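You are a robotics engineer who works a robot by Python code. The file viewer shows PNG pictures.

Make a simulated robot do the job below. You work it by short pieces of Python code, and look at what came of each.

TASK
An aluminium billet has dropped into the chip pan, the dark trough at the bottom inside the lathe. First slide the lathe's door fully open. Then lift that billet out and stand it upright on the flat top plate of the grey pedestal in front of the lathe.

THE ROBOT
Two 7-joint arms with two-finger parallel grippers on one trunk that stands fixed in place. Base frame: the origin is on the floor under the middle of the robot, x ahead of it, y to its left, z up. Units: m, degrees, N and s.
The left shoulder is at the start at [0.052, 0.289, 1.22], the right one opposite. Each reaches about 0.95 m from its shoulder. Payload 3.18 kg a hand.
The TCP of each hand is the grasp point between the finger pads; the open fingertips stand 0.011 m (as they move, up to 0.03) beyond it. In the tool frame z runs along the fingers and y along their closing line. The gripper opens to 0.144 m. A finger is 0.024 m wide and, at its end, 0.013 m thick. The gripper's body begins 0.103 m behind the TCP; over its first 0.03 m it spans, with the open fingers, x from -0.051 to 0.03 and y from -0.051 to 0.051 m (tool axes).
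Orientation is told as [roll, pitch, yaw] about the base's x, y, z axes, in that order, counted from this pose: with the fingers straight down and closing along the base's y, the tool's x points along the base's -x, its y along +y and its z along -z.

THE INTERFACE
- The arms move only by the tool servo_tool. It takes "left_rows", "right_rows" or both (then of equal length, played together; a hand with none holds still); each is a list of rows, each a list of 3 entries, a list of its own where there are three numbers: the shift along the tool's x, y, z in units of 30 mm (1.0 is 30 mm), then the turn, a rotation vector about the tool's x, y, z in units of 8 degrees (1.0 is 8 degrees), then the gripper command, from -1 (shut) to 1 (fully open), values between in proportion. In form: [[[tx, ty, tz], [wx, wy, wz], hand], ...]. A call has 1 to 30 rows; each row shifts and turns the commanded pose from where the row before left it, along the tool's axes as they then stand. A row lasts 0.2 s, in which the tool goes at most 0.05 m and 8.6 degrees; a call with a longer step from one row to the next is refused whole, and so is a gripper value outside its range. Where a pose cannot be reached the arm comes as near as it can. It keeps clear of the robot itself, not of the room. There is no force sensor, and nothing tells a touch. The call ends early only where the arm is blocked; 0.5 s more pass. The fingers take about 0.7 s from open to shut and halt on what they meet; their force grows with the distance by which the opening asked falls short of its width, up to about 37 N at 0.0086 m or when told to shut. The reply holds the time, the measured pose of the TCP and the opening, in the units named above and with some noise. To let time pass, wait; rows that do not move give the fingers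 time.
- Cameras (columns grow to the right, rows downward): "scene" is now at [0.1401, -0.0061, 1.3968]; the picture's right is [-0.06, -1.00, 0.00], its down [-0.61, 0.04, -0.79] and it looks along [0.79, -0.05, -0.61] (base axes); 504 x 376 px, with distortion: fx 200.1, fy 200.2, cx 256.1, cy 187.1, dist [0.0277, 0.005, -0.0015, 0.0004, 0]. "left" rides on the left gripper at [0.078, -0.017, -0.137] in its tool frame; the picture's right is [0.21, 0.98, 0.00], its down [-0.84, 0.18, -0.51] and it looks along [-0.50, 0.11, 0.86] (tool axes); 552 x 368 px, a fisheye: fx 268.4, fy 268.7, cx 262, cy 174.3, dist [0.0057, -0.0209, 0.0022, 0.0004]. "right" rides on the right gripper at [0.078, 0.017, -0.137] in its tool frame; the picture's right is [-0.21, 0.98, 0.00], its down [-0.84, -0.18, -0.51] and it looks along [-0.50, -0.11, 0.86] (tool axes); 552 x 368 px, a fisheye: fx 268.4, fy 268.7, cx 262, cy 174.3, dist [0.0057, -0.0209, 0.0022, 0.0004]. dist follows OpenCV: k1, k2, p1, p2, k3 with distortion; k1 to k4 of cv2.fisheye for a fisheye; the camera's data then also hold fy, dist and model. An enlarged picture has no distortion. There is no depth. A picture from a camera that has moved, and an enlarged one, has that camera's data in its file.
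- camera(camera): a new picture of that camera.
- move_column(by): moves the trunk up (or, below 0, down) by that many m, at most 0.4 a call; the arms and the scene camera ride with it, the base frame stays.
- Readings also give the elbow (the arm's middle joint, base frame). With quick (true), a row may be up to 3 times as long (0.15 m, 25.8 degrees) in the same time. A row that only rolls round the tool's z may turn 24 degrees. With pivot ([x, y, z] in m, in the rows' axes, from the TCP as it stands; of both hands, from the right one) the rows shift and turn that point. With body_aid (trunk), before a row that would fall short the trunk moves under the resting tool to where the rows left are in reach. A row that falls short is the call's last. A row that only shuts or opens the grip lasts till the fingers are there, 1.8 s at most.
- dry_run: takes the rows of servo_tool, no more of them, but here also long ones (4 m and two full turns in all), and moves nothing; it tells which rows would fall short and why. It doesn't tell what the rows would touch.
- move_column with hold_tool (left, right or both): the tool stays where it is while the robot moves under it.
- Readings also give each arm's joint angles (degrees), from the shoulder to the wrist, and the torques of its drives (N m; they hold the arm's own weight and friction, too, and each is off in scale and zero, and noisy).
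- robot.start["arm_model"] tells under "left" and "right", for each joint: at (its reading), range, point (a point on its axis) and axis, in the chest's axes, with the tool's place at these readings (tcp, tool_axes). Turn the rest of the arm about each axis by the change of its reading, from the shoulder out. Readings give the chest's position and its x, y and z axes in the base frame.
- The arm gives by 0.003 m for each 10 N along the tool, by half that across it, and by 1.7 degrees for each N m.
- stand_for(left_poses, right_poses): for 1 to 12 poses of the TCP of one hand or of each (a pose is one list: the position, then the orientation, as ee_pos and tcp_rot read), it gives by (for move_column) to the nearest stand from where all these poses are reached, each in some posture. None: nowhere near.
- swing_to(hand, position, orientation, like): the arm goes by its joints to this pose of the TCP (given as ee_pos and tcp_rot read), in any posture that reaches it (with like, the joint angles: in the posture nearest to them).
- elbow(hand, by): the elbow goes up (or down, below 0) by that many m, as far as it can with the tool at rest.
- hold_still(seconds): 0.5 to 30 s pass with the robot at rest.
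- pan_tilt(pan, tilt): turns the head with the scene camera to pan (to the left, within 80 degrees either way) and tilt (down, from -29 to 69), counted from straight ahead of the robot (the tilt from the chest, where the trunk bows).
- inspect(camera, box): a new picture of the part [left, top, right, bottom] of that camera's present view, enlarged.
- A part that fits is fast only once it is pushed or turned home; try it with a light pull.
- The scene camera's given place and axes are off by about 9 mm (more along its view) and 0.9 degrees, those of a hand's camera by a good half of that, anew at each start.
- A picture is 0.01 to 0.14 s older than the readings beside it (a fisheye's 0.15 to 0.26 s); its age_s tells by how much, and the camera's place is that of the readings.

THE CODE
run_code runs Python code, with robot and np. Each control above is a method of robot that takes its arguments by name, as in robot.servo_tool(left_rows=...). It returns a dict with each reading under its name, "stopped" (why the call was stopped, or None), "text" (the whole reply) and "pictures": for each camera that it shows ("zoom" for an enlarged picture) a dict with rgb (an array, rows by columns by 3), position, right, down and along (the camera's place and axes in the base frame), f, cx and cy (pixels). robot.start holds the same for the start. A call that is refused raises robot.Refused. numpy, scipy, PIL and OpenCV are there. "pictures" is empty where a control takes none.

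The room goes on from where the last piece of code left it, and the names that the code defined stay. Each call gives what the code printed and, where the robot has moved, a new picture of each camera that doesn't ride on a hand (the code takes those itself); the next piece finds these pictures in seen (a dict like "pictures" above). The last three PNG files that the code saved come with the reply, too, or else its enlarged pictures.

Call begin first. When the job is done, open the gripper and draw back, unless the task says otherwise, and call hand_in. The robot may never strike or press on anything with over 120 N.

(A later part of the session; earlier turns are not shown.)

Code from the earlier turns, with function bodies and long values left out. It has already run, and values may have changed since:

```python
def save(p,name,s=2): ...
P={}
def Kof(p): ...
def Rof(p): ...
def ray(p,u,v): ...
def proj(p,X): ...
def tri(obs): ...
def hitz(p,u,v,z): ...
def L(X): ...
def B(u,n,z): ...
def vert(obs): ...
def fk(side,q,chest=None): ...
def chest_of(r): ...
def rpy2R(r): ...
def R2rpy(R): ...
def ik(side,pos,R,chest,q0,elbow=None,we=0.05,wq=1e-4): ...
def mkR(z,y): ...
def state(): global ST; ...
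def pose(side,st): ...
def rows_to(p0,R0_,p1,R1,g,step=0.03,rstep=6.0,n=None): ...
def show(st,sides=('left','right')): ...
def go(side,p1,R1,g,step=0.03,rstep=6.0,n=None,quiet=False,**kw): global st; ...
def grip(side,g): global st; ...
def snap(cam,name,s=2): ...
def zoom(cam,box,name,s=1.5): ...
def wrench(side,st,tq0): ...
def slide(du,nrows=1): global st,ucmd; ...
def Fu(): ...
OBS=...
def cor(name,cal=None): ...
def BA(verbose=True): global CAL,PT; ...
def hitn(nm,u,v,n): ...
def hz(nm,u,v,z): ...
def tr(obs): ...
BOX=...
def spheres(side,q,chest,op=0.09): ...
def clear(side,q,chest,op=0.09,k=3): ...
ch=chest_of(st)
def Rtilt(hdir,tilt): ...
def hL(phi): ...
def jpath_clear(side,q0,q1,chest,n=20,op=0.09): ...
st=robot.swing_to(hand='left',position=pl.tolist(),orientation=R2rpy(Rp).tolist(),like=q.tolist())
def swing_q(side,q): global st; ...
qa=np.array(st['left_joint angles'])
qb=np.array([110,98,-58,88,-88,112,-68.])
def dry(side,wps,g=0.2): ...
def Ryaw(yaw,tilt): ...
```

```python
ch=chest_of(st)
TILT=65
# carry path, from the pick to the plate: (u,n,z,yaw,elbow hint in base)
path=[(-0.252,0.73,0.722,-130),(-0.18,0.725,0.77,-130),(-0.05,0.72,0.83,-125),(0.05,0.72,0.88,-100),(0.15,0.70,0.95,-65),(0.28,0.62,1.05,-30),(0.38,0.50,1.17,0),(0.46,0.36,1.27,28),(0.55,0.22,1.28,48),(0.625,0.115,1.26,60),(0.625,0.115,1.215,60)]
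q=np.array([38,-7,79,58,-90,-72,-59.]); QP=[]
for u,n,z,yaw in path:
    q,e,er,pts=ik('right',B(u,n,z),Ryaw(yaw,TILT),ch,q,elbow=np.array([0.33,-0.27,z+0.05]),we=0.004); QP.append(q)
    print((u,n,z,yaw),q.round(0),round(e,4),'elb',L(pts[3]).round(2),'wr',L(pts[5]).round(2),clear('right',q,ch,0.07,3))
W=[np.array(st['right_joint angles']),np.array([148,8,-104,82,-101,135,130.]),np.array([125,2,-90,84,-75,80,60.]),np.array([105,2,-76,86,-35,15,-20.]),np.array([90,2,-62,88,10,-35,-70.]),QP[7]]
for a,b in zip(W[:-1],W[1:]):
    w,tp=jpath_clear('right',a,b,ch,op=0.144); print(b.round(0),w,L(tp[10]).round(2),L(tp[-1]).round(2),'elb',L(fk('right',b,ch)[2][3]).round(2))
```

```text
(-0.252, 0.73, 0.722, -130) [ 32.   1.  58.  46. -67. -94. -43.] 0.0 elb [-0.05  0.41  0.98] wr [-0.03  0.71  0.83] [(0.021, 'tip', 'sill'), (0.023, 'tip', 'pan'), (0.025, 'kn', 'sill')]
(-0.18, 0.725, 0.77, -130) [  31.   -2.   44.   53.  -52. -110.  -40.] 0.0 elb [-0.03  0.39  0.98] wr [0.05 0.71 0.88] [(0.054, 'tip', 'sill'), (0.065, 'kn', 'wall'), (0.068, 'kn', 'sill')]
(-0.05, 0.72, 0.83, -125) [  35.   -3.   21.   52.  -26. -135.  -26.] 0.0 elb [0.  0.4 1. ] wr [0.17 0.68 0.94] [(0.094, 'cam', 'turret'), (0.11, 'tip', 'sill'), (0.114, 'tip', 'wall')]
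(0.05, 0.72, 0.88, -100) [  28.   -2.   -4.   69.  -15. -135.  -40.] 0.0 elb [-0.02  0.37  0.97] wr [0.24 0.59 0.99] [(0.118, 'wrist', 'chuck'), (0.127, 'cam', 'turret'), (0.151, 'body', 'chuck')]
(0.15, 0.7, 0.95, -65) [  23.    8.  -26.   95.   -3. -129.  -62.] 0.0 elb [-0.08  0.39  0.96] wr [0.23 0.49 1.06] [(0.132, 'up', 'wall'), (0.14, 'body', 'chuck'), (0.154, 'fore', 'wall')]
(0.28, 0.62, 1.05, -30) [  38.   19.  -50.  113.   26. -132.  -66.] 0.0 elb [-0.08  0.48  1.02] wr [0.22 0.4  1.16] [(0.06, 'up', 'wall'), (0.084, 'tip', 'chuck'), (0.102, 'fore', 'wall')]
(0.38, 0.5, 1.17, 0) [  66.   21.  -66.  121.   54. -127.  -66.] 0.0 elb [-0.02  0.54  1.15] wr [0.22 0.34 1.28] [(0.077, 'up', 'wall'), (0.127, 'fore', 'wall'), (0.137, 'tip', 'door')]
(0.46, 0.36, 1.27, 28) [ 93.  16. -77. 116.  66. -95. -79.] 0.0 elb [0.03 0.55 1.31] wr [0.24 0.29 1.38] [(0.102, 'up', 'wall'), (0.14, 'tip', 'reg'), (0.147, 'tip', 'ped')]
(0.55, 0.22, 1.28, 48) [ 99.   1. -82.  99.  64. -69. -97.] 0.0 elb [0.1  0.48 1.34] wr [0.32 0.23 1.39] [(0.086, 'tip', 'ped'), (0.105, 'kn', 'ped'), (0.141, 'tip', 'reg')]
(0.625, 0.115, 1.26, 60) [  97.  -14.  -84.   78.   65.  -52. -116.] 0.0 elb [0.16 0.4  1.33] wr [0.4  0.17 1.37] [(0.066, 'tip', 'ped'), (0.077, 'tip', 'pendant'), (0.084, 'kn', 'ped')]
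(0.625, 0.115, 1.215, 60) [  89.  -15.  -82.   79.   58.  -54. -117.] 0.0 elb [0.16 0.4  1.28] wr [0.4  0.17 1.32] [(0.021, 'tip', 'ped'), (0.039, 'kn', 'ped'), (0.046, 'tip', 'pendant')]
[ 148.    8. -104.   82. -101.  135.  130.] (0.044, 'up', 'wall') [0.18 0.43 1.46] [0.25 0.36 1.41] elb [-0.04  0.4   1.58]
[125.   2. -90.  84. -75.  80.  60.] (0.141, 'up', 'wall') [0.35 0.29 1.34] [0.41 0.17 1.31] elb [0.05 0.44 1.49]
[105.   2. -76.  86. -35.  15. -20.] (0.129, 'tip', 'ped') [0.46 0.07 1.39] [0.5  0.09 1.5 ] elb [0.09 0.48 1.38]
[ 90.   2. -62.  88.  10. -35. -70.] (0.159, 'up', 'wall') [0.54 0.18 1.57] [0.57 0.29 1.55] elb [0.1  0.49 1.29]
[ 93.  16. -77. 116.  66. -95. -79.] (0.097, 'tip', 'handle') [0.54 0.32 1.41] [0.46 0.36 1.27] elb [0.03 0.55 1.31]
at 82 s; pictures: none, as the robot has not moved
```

```python
robot.pan_tilt(pan=0,tilt=15)
grip('right',0.15)
for w in W[1:5]:
    swing_q('right',w)
    if st['stopped']: break
snap('left','l12')
```

```text
t 84.1 stopped None chest [0.0315, -0.0004, 1.28]
  right L [0.0865 0.4878 1.4841] z [ 0.  0. -1.] y [ 0.71 -0.7   0.  ] open 0.0822 elb [-0.207  0.453  1.573] q [159.5, 33.6, -119.5, 79.8, -101.3, 151.9, 159.1] tq [18.34, -7.97, 5.07, -7.93, -0.09, 0.06, -0.13]
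t 85.9 stopped None chest [0.0315, -0.0008, 1.2799]
  right L [0.2525 0.361  1.4111] z [-0.05  0.34 -0.94] y [-0.36 -0.88 -0.3 ] open 0.0822 elb [-0.043  0.396  1.589] q [148.2, 7.9, -104.5, 82.0, -100.5, 134.4, 130.1] tq [20.46, 7.1, 5.1, -9.11, -0.43, -0.24, -0.11]
   dq [ 0. -0. -0.  0.  0. -1.  0.]
t 88.2 stopped None chest [0.0316, -0.0004, 1.28]
  right L [0.4147 0.1742 1.3093] z [ 0.33 -0.32 -0.89] y [-0.63  0.63 -0.46] open 0.0822 elb [0.056 0.439 1.482] q [124.2, 2.2, -89.3, 84.2, -76.1, 80.4, 60.4] tq [25.76, 8.06, 7.93, -6.47, -0.07, -0.62, -0.11]
   dq [-1.  0.  1.  0. -1.  0.  0.]
t 92.4 stopped None chest [0.0286, -0.0001, 1.2797]
  right L [0.5041 0.0854 1.5008] z [ 0.62 -0.78  0.1 ] y [ 0.73  0.53 -0.44] open 0.0822 elb [0.051 0.44  1.49 ] q [126.1, 2.5, -101.6, 85.9, 60.4, 25.2, -100.0] tq [26.03, 8.76, 7.97, -8.0, 0.28, 0.92, -0.11]
   dq [ 21.   0. -26.  -0.  95.  10. -80.]
t 95.5 stopped None chest [0.0285, -0.0001, 1.2801]
  right L [0.5723 0.2873 1.5496] z [ 0.91 -0.11  0.39] y [ 0.29  0.85 -0.43] open 0.0822 elb [0.036 0.457 1.491] q [126.4, 5.6, -107.3, 88.6, -8.5, -45.2, 4.6] tq [28.2, 7.44, 7.96, -8.43, -0.76, -1.13, -0.15]
   dq [ 36.   4. -45.   1. -18. -10.  75.]
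at 95 s; pictures: scene, l12.png
```

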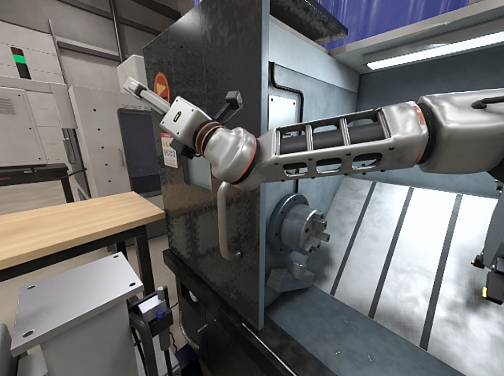

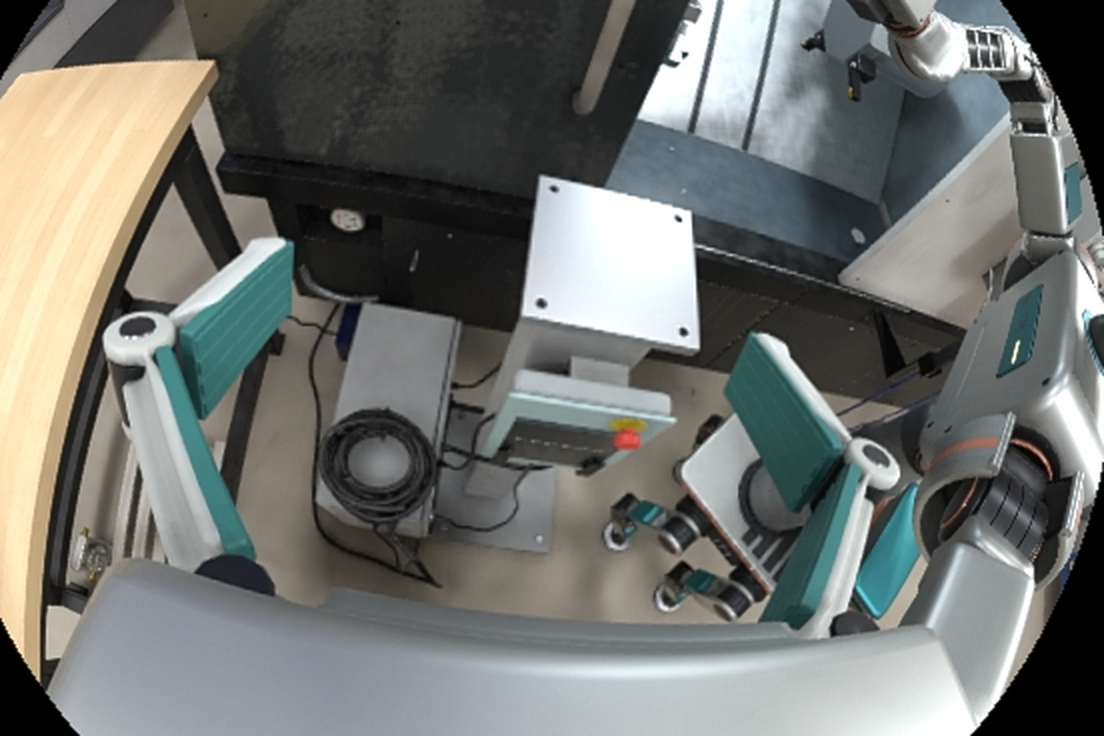

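```python
wp=[(B(0.57,0.22,1.36),Ryaw(48,TILT))]
print(dry('right',wp,0.15))
go('right',*wp[0],0.15)
st=robot.elbow(hand='right',by=-0.10); show(st,('right',))
for yaw in (50,55,60,65):
    print(yaw,dry('right',[(B(0.625,0.115,1.28),Ryaw(yaw,TILT)),(B(0.625,0.115,1.21),Ryaw(yaw,TILT))],0.15))
snap('right','r13')
```

```text
(4, 'every row is in reach')
t 99.5 stopped None chest [0.0298, 0.0006, 1.2872]
  right L [0.5668 0.2227 1.359 ] z [ 0.91 -0.04 -0.42] y [0.05 1.   0.01] open 0.0822 elb [0.074 0.44  1.465] q [119.6, -0.1, -93.2, 89.7, 77.0, -52.1, -100.3] tq [28.25, 6.78, 8.23, -6.79, -0.96, 0.12, -0.16]
t 100.9 stopped None chest [0.0303, -0.0005, 1.2862]
  right L [0.5684 0.2223 1.3599] z [ 0.9  -0.05 -0.42] y [0.05 1.   0.01] open 0.0822 elb [0.109 0.458 1.363] q [101.2, -2.5, -72.9, 89.3, 72.8, -72.8, -107.5] tq [28.53, 2.57, 8.61, -1.09, -1.22, 0.35, -0.11]
50 (3, 'every row is in reach')
55 (3, 'every row is in reach')
60 (3, 'every row is in reach')
65 (3, 'every row is in reach')
at 101 s; pictures: scene, r13.png
```

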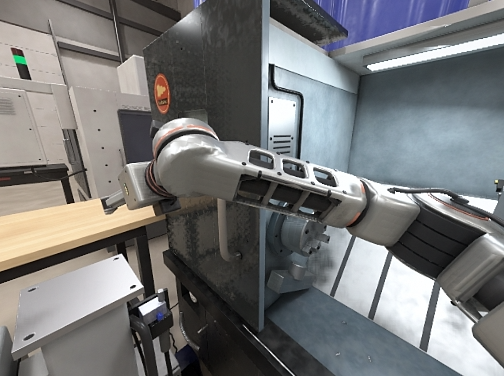

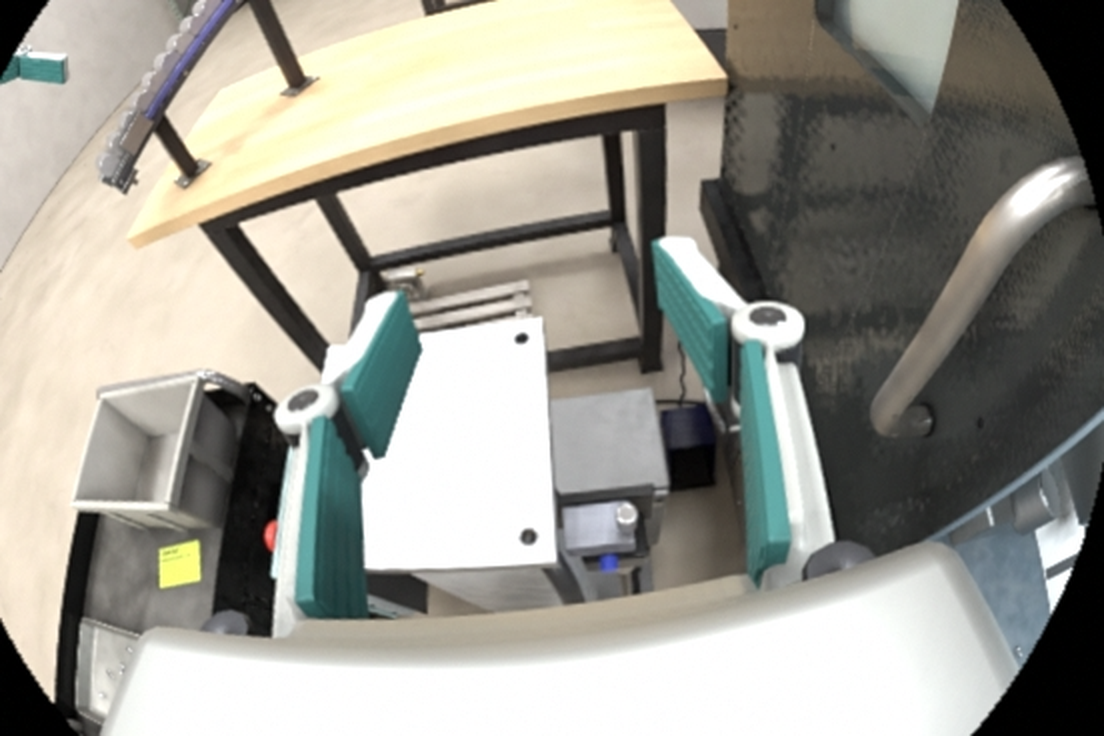

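```python
go('right',B(0.62,0.12,1.31),Ryaw(55,TILT),1.0)
snap('right','r14')
go('right',B(0.52,0.15,1.28),Ryaw(45,TILT),1.0)
snap('right','r15'); snap('left','l15')
```

```text
t 102.4 stopped None chest [0.0307, -0.0007, 1.2862]
  right L [0.6219 0.1202 1.3089] z [ 0.89 -0.14 -0.43] y [0.16 0.99 0.  ] open 0.1434 elb [0.161 0.386 1.34 ] q [97.8, -16.3, -76.4, 77.3, 66.1, -64.1, -111.9] tq [27.38, 3.11, 8.56, 0.5, -1.1, 0.59, -0.11]
t 103.7 stopped None chest [0.0307, -0.0003, 1.2862]
  right L [0.519  0.1503 1.281 ] z [ 0.91 -0.   -0.42] y [ 0.    1.   -0.01] open 0.1434 elb [0.131 0.445 1.335] q [97.4, -6.0, -79.7, 104.4, 63.4, -85.5, -82.3] tq [26.58, 2.08, 9.13, -0.88, -1.37, -0.19, -0.09]
at 104 s; pictures: scene, r14.png, r15.png, l15.png
```

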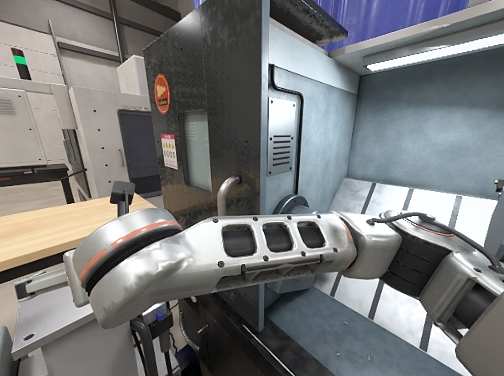

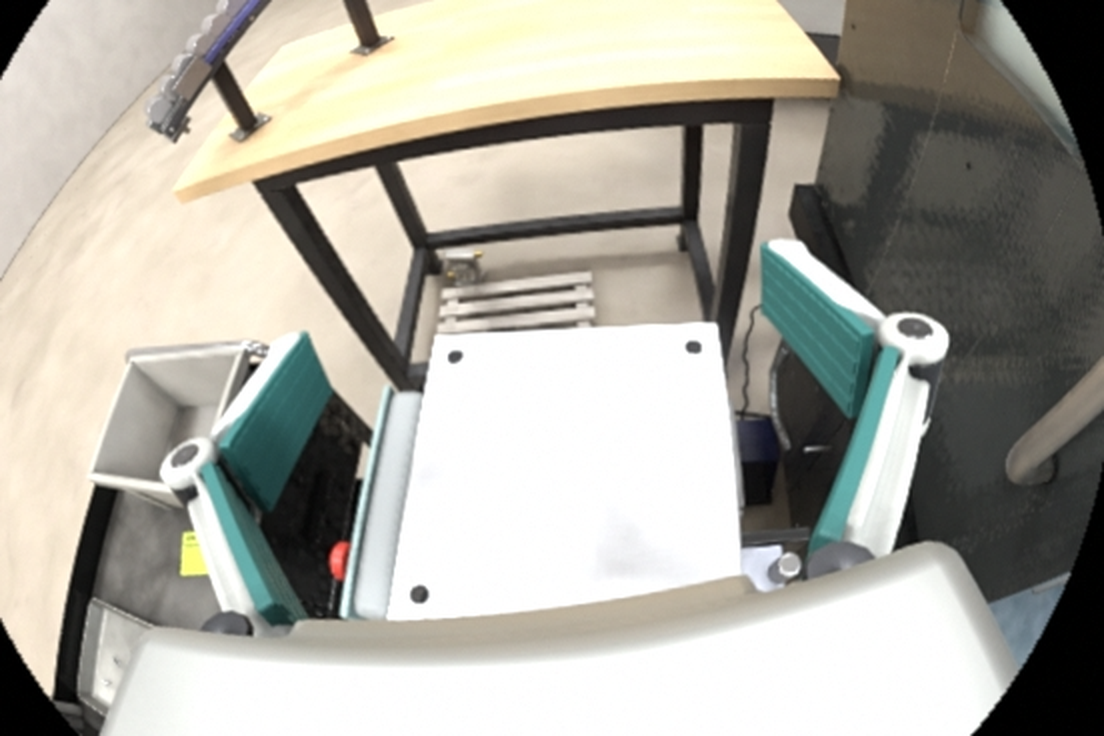

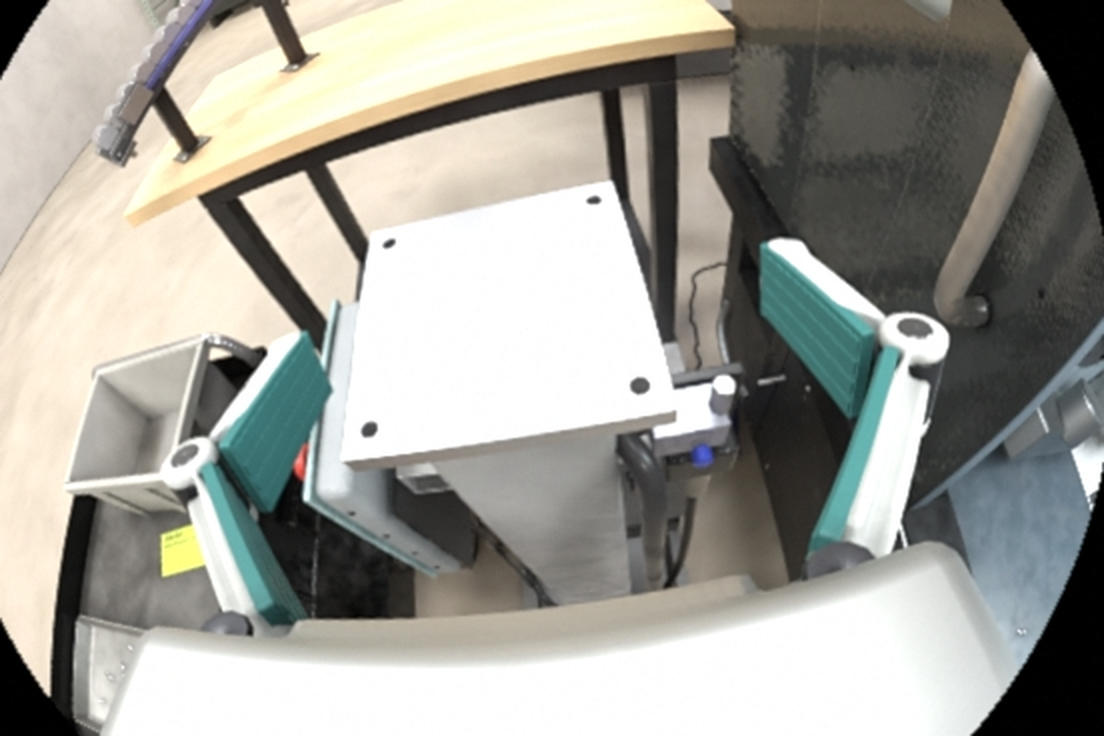

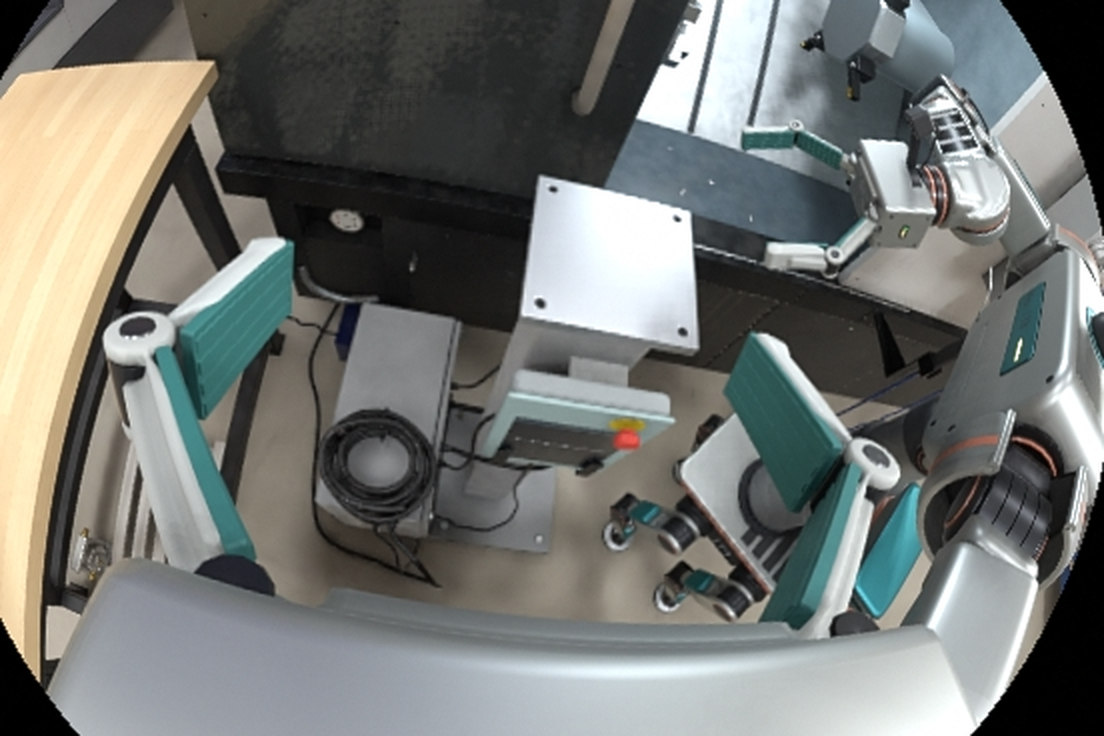

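```python
OBS['holeA']+=[('r13',528/2,537/2),('r15',640/2,385/2),('l15',678/2,218/2)]
OBS['holeB']+=[('r13',521/2,338/2),('r14',693/2,347/2),('r15',594/2,200/2),('l15',553/2,189/2)]
OBS['holeD']+=[('r14',419/2,594/2),('r15',369/2,429/2),('l15',683/2,331/2)]
OBS['holeC']=[('r14',455/2,357/2),('r15',389/2,244/2),('l15',540/2,302/2),('sa1',641/2.5,347/2.5),('s1',114/2.5,594/2.5)]
OBS['billet']+=[('l12',858/2,236/2)]
OBS['fbolt']+=[]
BA()
def guarded(side,p1,R1,g,chunk=3,minc=0.04,step=0.025,rstep=5,op=None):
    global st
    p0,Rc=pose(side,st); rows=rows_to(p0,Rc,np.array(p1,float),R1,g,step,rstep)
    for i in range(0,len(rows),chunk):
        st=robot.servo_tool(**{side+'_rows':rows[i:i+chunk]})
        c=clear(side,st[side+'_joint angles'],chest_of(st),st[side+'_opening'],2)
        if st['stopped'] or c[0][0]<minc or 'short' in st['text']:
            print('HALT',c,st['text'][:600]); show(st,(side,)); return False
    show(st,(side,)); print('    clear',c); return True
ok=guarded('right',B(0.47,0.42,1.26),Ryaw(5,TILT),0.1)
if ok:
    st=robot.elbow(hand='right',by=-0.15); show(st,('right',)); print(clear('right',st['right_joint angles'],chest_of(st)))
```

```text
s [-1.5  1.8  1.8] [-0.22  0.55 -0.12]
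l [-0.9  3.3  2.5] [0.31 0.73 0.02]
r [-3.7  2.6  0.2] [ 0.21 -0.1  -0.02]
htop [0.2987 0.5678 1.3364] [1.9 0.6 0.6 0.7 0.2 0.8]
doorc [0.192  0.5642 0.7188] [1.9 1.5 0.9 2.  1. ]
billet [-0.2545  0.732   0.7382] [0.2 0.6 0.4 0.1 0.3 0.4 2.6 0.5 0. ]
screw [-0.1986  0.5666  0.7415] [0.5 0.2 0.7 0.3 0.6 0.5 0.1]
screw2 [-0.1985  0.5661  1.1031] [0.4 0.5 1.4 0.  0.8 0.4 0.3 0.5 0.3]
bolt [-0.3073  0.5219  0.6461] [0.3 0.5 0.7 0.3 0.6]
jambf [-0.1684  0.5689  0.6969] [0.8 1.  0.6 0.8]
jambb [-0.1652  0.5945  0.6998] [0.3 0.1 0.7 0.3]
pancorner [-0.4976  0.9963  0.6715] [1.  0.9 0.2 0.6 0.9]
tooltip [-0.0107  0.8484  1.0749] [1.9 0.5 0.2 0.7 0.5 0.3 0.3]
railL [0.6168 0.5525 0.7069] [1.1 0.4 0.2 0.7 0.6 0.1 0.9 0.5]
railR [-0.4555  0.5492  0.7021] [0.1 0.3 0.2 0.4 0.7]
strip1 [0.0624 1.0015 0.6776] [0.1 0.4 0.3 0.2 0.5 0.2 0.2]
strip2 [0.242  1.0025 0.6777] [0.4 0.5 0.4 0.5 0.3 0.6]
pedA [0.5398 0.1993 1.1712] [1.2 0.1 0.7 0.4]
pedB [0.7114 0.199  1.1748] [0.6 0.5 0.5 0.6]
pedD [0.5331 0.0248 1.174 ] [0.5 0.2 0.9]
pedC [0.7253 0.0244 1.1693] [0.3 0.3]
holeA [0.5581 0.1854 1.1714] [0.4 0.5 0.3 0.5 0.5 0.3 0.8 1.2 0.5]
holeB [0.7066 0.1856 1.1695] [0.4 0.3 0.1 0.1 0.3 0.6 0.4 1.1 2.1 0.4]
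holeD [0.5605 0.0391 1.1704] [0.2 0.4 0.3 0.3 1.  1.3 1.7 0.3]
fbolt [0.4505 0.28   0.041 ] [0.1 0.5 0.5 0.4 0.1 0.5]
holeC [0.707  0.04   1.1697] [1.5 1.8 0.6 0.1 0.2]
t 108.3 stopped None chest [0.0304, -0.0004, 1.2862]
  right L [0.4669 0.4172 1.2602] z [ 0.69  0.58 -0.42] y [-0.65  0.76 -0.  ] open 0.0794 elb [0.061 0.514 1.35 ] q [99.4, 9.6, -86.5, 106.1, 72.3, -113.3, -53.7] tq [29.14, 1.35, 8.49, -1.62, -1.46, -0.79, -0.09]
    clear [(0.127, 'tip', 'door'), (0.13, 'up', 'wall')]
t 109.9 stopped None chest [0.0316, -0.0001, 1.2839]
  right L [0.4674 0.4172 1.2604] z [ 0.69  0.58 -0.42] y [-0.65  0.76 -0.  ] open 0.0794 elb [0.092 0.482 1.199] q [74.2, 1.9, -61.3, 105.8, 59.5, -131.4, -69.5] tq [28.99, -4.4, 7.3, 3.81, -1.46, -0.49, -0.09]
[(0.125, 'tip', 'door'), (0.132, 'tip', 'handle'), (0.146, 'tip', 'reg')]
at 110 s; pictures: scene
```

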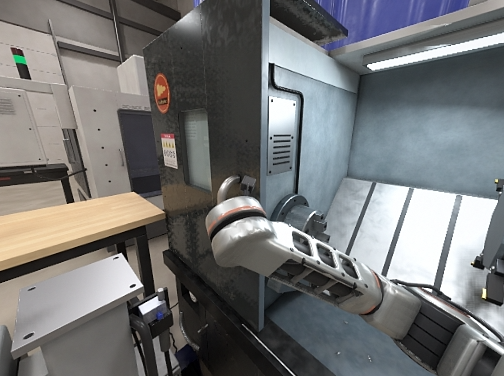

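```python
robot.pan_tilt(pan=-45,tilt=45)
ok=guarded('right',B(0.33,0.58,1.10),Ryaw(-25,TILT),0.1,minc=0.06)
if ok:
    st=robot.elbow(hand='right',by=-0.10); show(st,('right',)); print(clear('right',st['right_joint angles'],chest_of(st)))
    ok=guarded('right',B(0.19,0.68,0.97),Ryaw(-58,TILT),0.1,minc=0.06)
snap('right','r16'); snap('scene','s16',2.5)
```

```text
t 115.6 stopped None chest [0.0295, -0.0005, 1.2798]
  right L [0.3314 0.5797 1.0986] z [ 0.3   0.85 -0.42] y [-0.94  0.33  0.  ] open 0.0794 elb [-0.023  0.515  1.086] q [54.8, 18.5, -62.7, 110.6, 48.2, -144.4, -49.2] tq [27.58, -2.57, 7.27, 6.47, -1.34, -0.86, -0.09]
    clear [(0.083, 'up', 'wall'), (0.111, 'tip', 'chuck')]
t 117.0 stopped None chest [0.0293, -0.0008, 1.2791]
  right L [0.3311 0.5795 1.0986] z [ 0.3   0.85 -0.43] y [-0.94  0.33  0.  ] open 0.0794 elb [-0.002  0.387  0.993] q [33.8, 0.9, -37.6, 110.6, 8.4, -124.4, -91.1] tq [24.71, -6.31, 3.12, 10.29, -1.16, 0.12, -0.17]
[(0.113, 'tip', 'chuck'), (0.148, 'tip', 'door'), (0.153, 'kn', 'chuck')]
t 120.4 stopped None chest [0.0294, -0.0008, 1.2791]
  right L [0.1902 0.6801 0.9714] z [-0.21  0.88 -0.42] y [-0.97 -0.23 -0.  ] open 0.0794 elb [-0.065  0.375  0.959] q [23.8, 5.3, -27.6, 97.4, -7.1, -124.0, -70.4] tq [23.58, -3.45, 2.59, 12.21, -1.52, -0.47, -0.11]
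    clear [(0.123, 'kn', 'chuck'), (0.134, 'tip', 'chuck')]
at 120 s; pictures: scene, r16.png, s16.png
```

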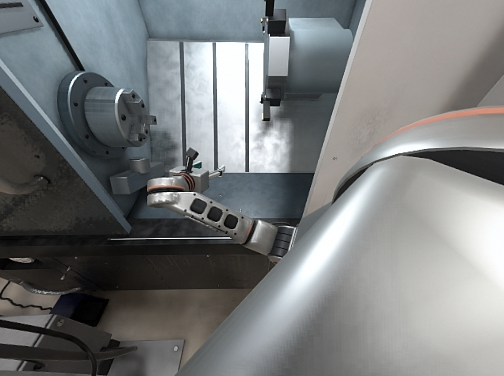

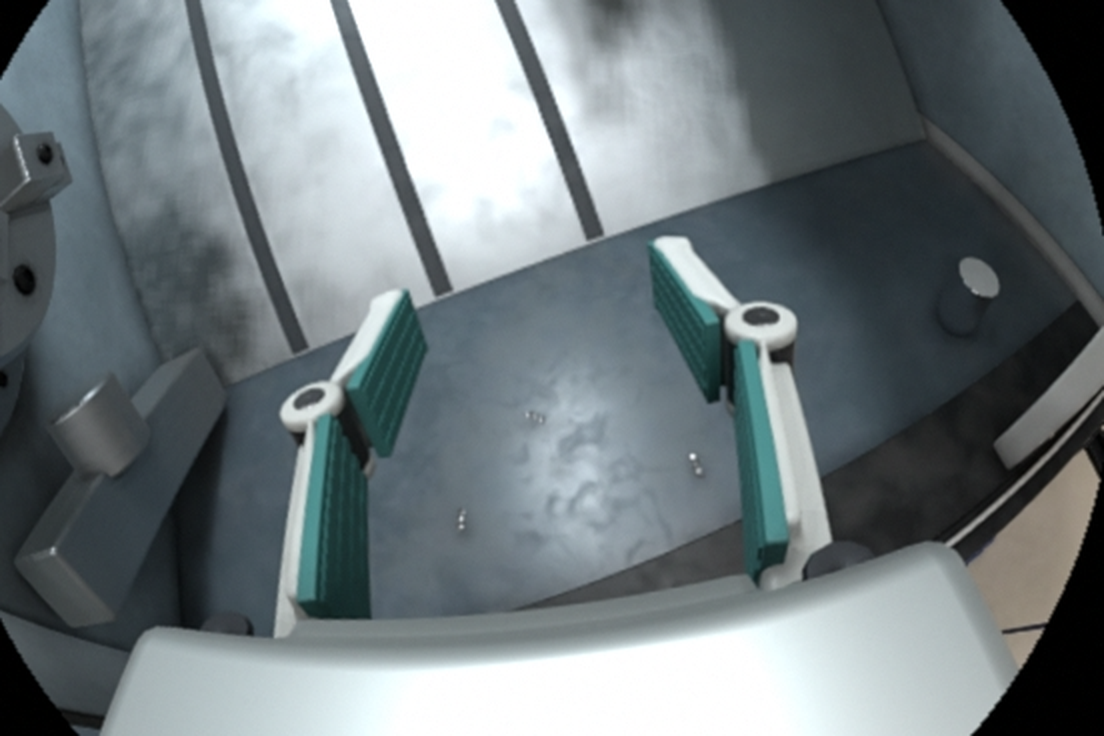

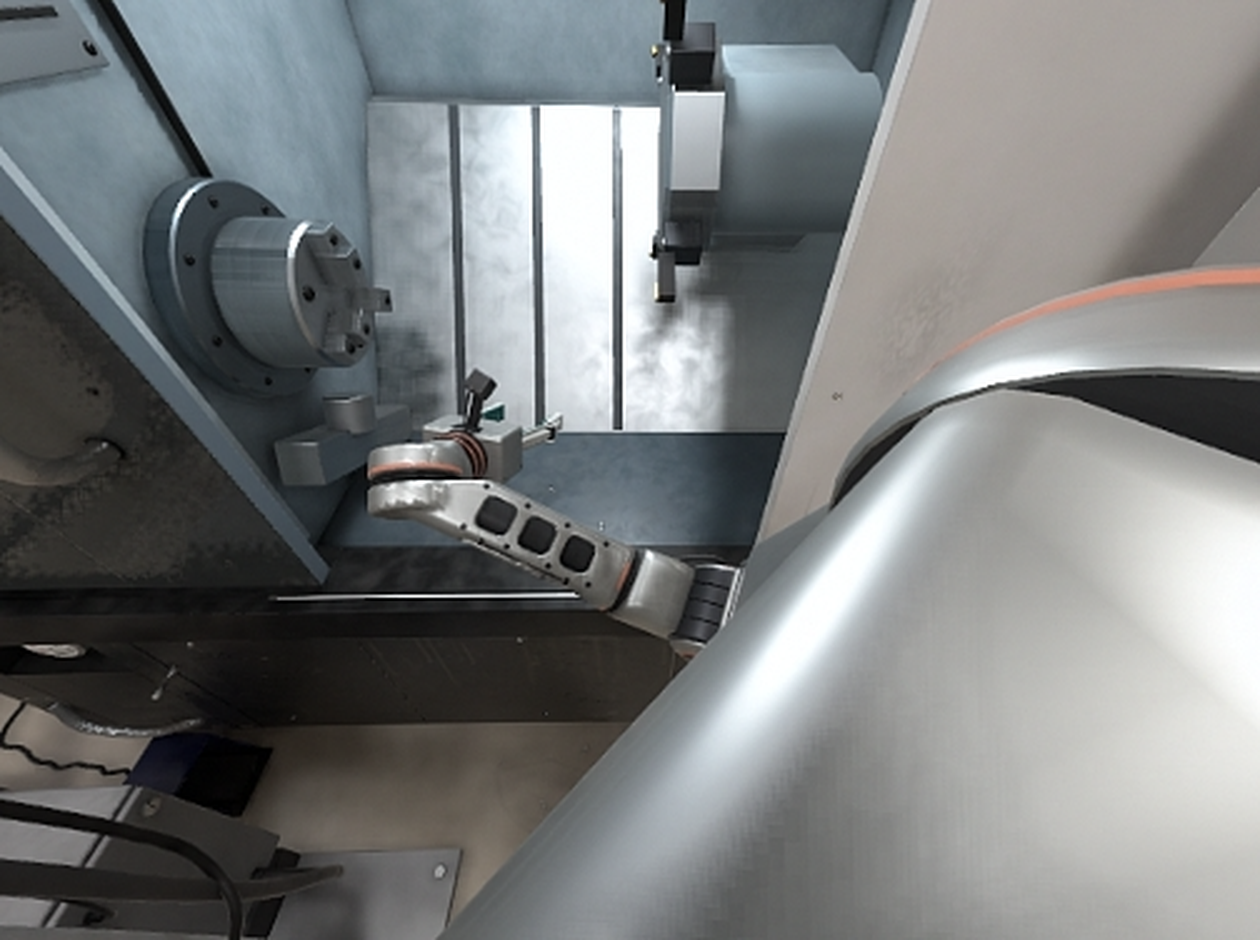

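```python
ok=guarded('right',B(0.04,0.72,0.88),Ryaw(-100,TILT),0.1,minc=0.05)
snap('right','r17')
if ok: ok=guarded('right',B(-0.08,0.725,0.82),Ryaw(-128,TILT),0.1,minc=0.05)
snap('right','r18')
c=proj(P['r18'],PT['billet']); print(c*2)
zoom('right',[c[0]-60,c[1]-45,c[0]+60,c[1]+75],'rz18')
```

```text
t 123.8 stopped None chest [0.0293, -0.0009, 1.2791]
  right L [0.0382 0.7222 0.8802] z [-0.74  0.52 -0.42] y [-0.57 -0.82 -0.  ] open 0.0794 elb [-0.027  0.366  0.97 ] q [26.9, -1.7, -3.2, 71.1, -16.8, -133.7, -42.2] tq [26.3, -1.09, 0.46, 12.84, -1.47, -0.85, -0.16]
    clear [(0.119, 'cam', 'turret'), (0.128, 'wrist', 'chuck')]
t 126.1 stopped None chest [0.0293, -0.0008, 1.2791]
  right L [-0.0797  0.7237  0.8188] z [-0.9   0.1  -0.42] y [-0.11 -0.99  0.  ] open 0.0794 elb [-0.02   0.414  0.998] q [34.6, 1.0, 19.4, 49.5, -19.5, -137.0, -21.7] tq [27.53, 4.41, -0.79, 12.03, -1.33, -1.02, -0.17]
    clear [(0.093, 'tip', 'wall'), (0.095, 'cam', 'turret')]
[543.37316212 187.93651916]
at 126 s; pictures: scene, r17.png, r18.png, rz18.png
```

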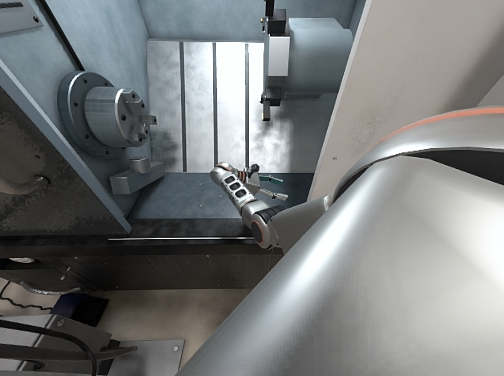

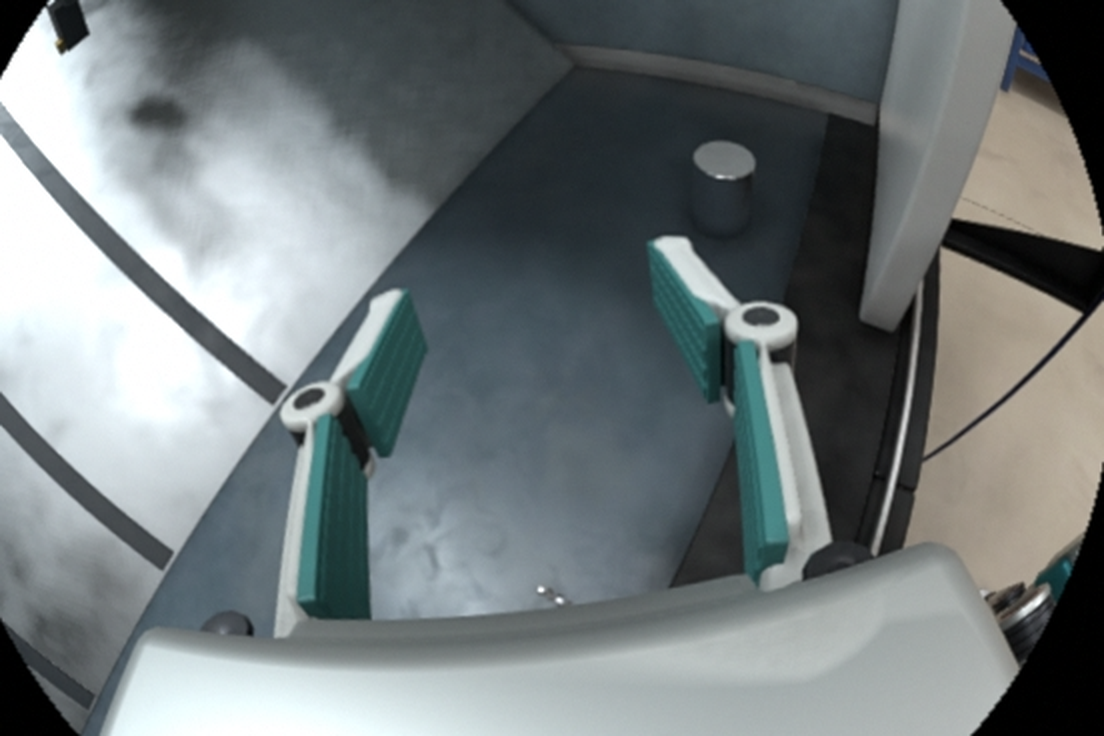

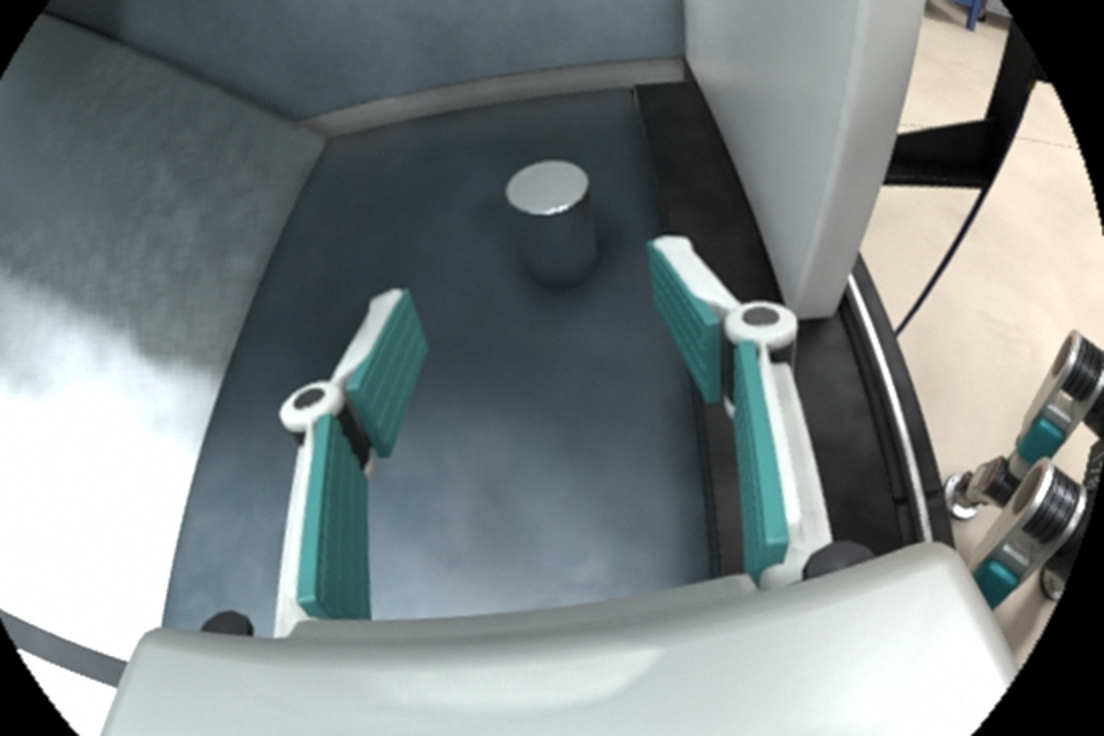

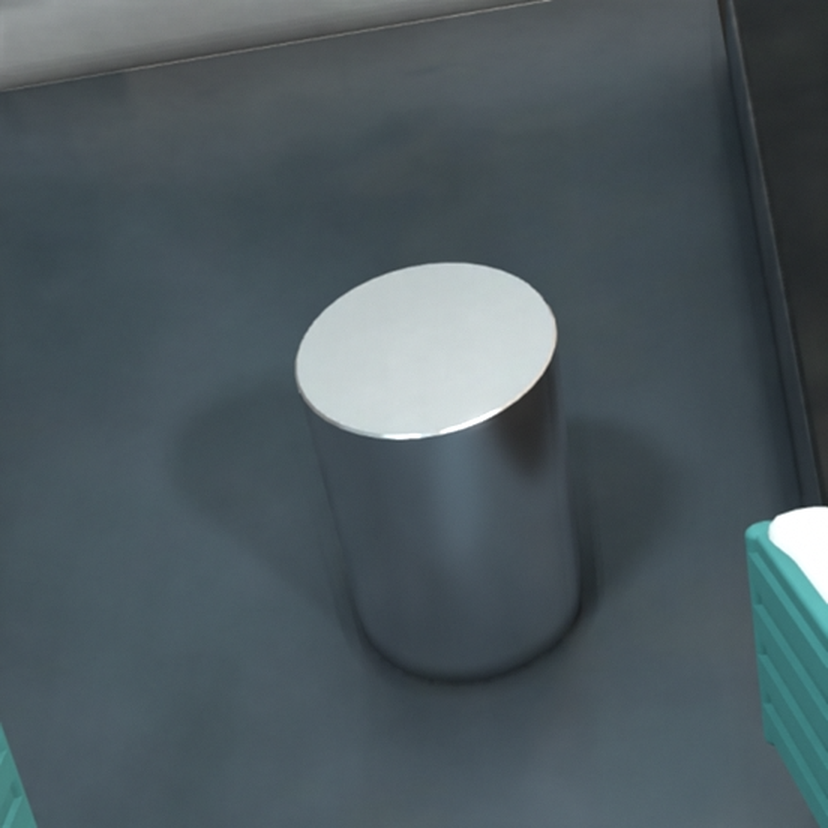

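```python
OBS['billet']=[o for o in OBS['billet'] if o[0]!='l1']+[('r16',979/2,277/2),('r17',724/2,160/2),('rz18',427/1.5,348/1.5)]
OBS['pancorner']+=[('r16',927/2,139/2),('r17',575/2,67/2),('r18',328/2,140/2)]
OBS['strip1']+=[('r16',596/2,238/2),('r17',280/2,397/2)]
OBS['strip2']+=[('r16',444/2,293/2),('r17',168/2,561/2)]
OBS['jambb']+=[('r17',861/2,320/2),('r16',994/2,445/2)]
OBS['jambf']+=[('r17',894/2,331/2),('r16',1008/2,468/2),('r18',835/2,317/2)]
OBS['sillend']=[('r16',1078/2,300/2),('r17',829/2,113/2),('r18',636/2,86/2)]
OBS['tooltip']+=[('r17',62/2,52/2)]
BA()
bt=PT['billet']; 
rim=np.array([hz('rz18',u/1.5,v/1.5,bt[2]) for u,v in [(295,372),(557,332),(450,262),(400,440),(325,305),(520,402),(530,285),(325,420)]])
A_=np.c_[2*rim[:,:2],np.ones(len(rim))]; s_=np.linalg.lstsq(A_,(rim[:,:2]**2).sum(1),rcond=None)[0]; rad=np.sqrt(s_[2]+s_[0]**2+s_[1]**2); print('rim centre',s_[:2],'r',rad)
for zf in (0.66,0.665,0.67,0.675,0.68):
    print(zf,[round(float(np.linalg.norm(hz('rz18',u/1.5,v/1.5,zf)[:2]-s_[:2])),4) for u,v in [(460,679),(400,668),(540,652),(365,632),(577,608)]])
```

```text
s [-0.6  2.9  3.8] [-0.27  0.5  -0.05]
l [-2.5  1.7  4. ] [0.2  0.75 0.06]
r [-1.1  1.7  2. ] [ 0.16 -0.27  0.03]
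htop [0.2986 0.5671 1.3348] [2.3 1.1 0.2 0.5 0.3 1.2]
doorc [0.1924 0.5658 0.7148] [1.8 1.6 0.7 2.1 0.8]
billet [-0.254   0.7315  0.7371] [0.3 0.6 0.7 0.1 0.3 0.4 0.5 0.2 0.6 0.8 1.1]
screw [-0.1982  0.5667  0.7394] [0.5 0.5 0.6 0.3 0.4 0.3 0.2]
screw2 [-0.1978  0.5658  1.1012] [0.5 0.3 1.9 0.7 0.5 0.6 0.3 0.2 0.5]
bolt [-0.3063  0.5217  0.6448] [0.4 0.7 0.6 0.3 0.5]
jambf [-0.1661  0.568   0.6978] [0.9 0.7 0.8 1.1 0.8 0.4 0.2]
jambb [-0.1642  0.5945  0.699 ] [0.4 0.2 0.7 0.3 0.  0.3]
pancorner [-0.4995  0.997   0.6669] [0.9 0.5 0.4 1.  1.1 1.3 1.  0.5]
tooltip [-0.0169  0.8906  1.0441] [ 6.5  9.4  9.9  0.9  2.5  6.4  1.4 77.5]
railL [0.6183 0.5541 0.7032] [1.2 0.4 0.1 0.7 0.6 0.2 1.2 0.4]
railR [-0.4537  0.5489  0.7013] [0.3 0.3 0.1 0.3 0.7]
strip1 [0.0631 1.0027 0.6732] [0.1 0.2 0.6 0.3 0.6 0.3 0.4 0.2 1.1]
strip2 [0.2428 1.0025 0.6758] [0.3 0.5 0.7 0.7 0.3 0.5 0.4 0.6]
pedA [0.5412 0.2006 1.1681] [1.4 0.3 0.7 0.2]
pedB [0.715  0.2006 1.1712] [0.6 0.6 0.5 0.7]
pedD [0.5335 0.0256 1.1718] [0.7 0.3 1.1]
pedC [0.7309 0.0249 1.1649] [0.2 0.3]
holeA [0.5599 0.1867 1.1686] [0.4 0.5 0.1 0.5 0.7 0.3 0.9 1.6 0.2]
holeB [0.7085 0.1869 1.167 ] [0.3 0.3 0.3 0.1 0.1 0.8 0.6 1.3 2.1 0.8]
holeD [0.5622 0.04   1.1679] [0.1 0.6 0.2 0.3 0.9 1.3 1.7 0.7]
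fbolt [0.454  0.2813 0.0268] [0.1 0.5 0.5 0.4 0.2 0.3]
holeC [0.7086 0.041  1.1678] [1.6 1.8 0.8 0.5 0.3]
sillend [-0.4575  0.6531  0.6896] [0.6 0.3 0.5]
rim centre [-0.25581262  0.73239872] r 0.025879842114473424
0.66 [0.0186, 0.0219, 0.0193, 0.0258, 0.0234]
0.665 [0.0228, 0.0241, 0.0226, 0.0254, 0.0242]
0.67 [0.027, 0.027, 0.0264, 0.0259, 0.0257]
0.675 [0.0313, 0.0302, 0.0304, 0.0271, 0.028]
0.68 [0.0355, 0.0338, 0.0342, 0.0291, 0.0307]
at 126 s; pictures: none, as the robot has not moved
```

```python
OBS['tooltip']=[o for o in OBS['tooltip'] if o[0]!='r17']
BA(False); print({k:L(PT[k]) for k in ('billet','holeA','holeB','holeC','holeD','jambb')})
BOX['pan']=([-1.2,0.6,0],[1.4,1.3,0.672]); BOX['sill']=([-1.2,0.52,0],[1.4,0.657,0.70])
RG=Ryaw(-131,TILT); G=B(-0.255,0.732,0.718)
print(dry('right',[(G-RG[:,2]*0.08,RG),(G,RG)],0.2))
ok=guarded('right',G-RG[:,2]*0.075,RG,0.2,minc=0.02,step=0.02)
snap('right','r19')
c=proj(P['r19'],PT['billet']); print(c*2)
zoom('right',[c[0]-80,c[1]-50,c[0]+80,c[1]+110],'rz19')
snap('left','l19')
```

```text
{'billet': array([-0.2551,  0.7323,  0.7363]), 'holeA': array([0.5591, 0.186 , 1.1699]), 'holeB': array([0.7074, 0.1861, 1.1683]), 'holeC': array([0.7076, 0.0404, 1.1688]), 'holeD': array([0.5615, 0.0395, 1.1691]), 'jambb': array([-0.1649,  0.5945,  0.6984])}
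(4, 'every row is in reach')
t 129.0 stopped None chest [0.0295, -0.0006, 1.2791]
  right L [-0.1879  0.727   0.7501] z [-0.9   0.06 -0.43] y [-0.07 -1.    0.  ] open 0.0865 elb [-0.089  0.42   0.975] q [27.0, 9.5, 19.2, 46.3, -16.8, -124.9, -24.0] tq [23.31, 10.36, 0.07, 11.04, -1.34, -1.03, -0.13]
    clear [(0.034, 'tip', 'sill'), (0.049, 'kn', 'sill')]
[516.70359553 224.07014628]
at 129 s; pictures: scene, r19.png, rz19.png, l19.png
```

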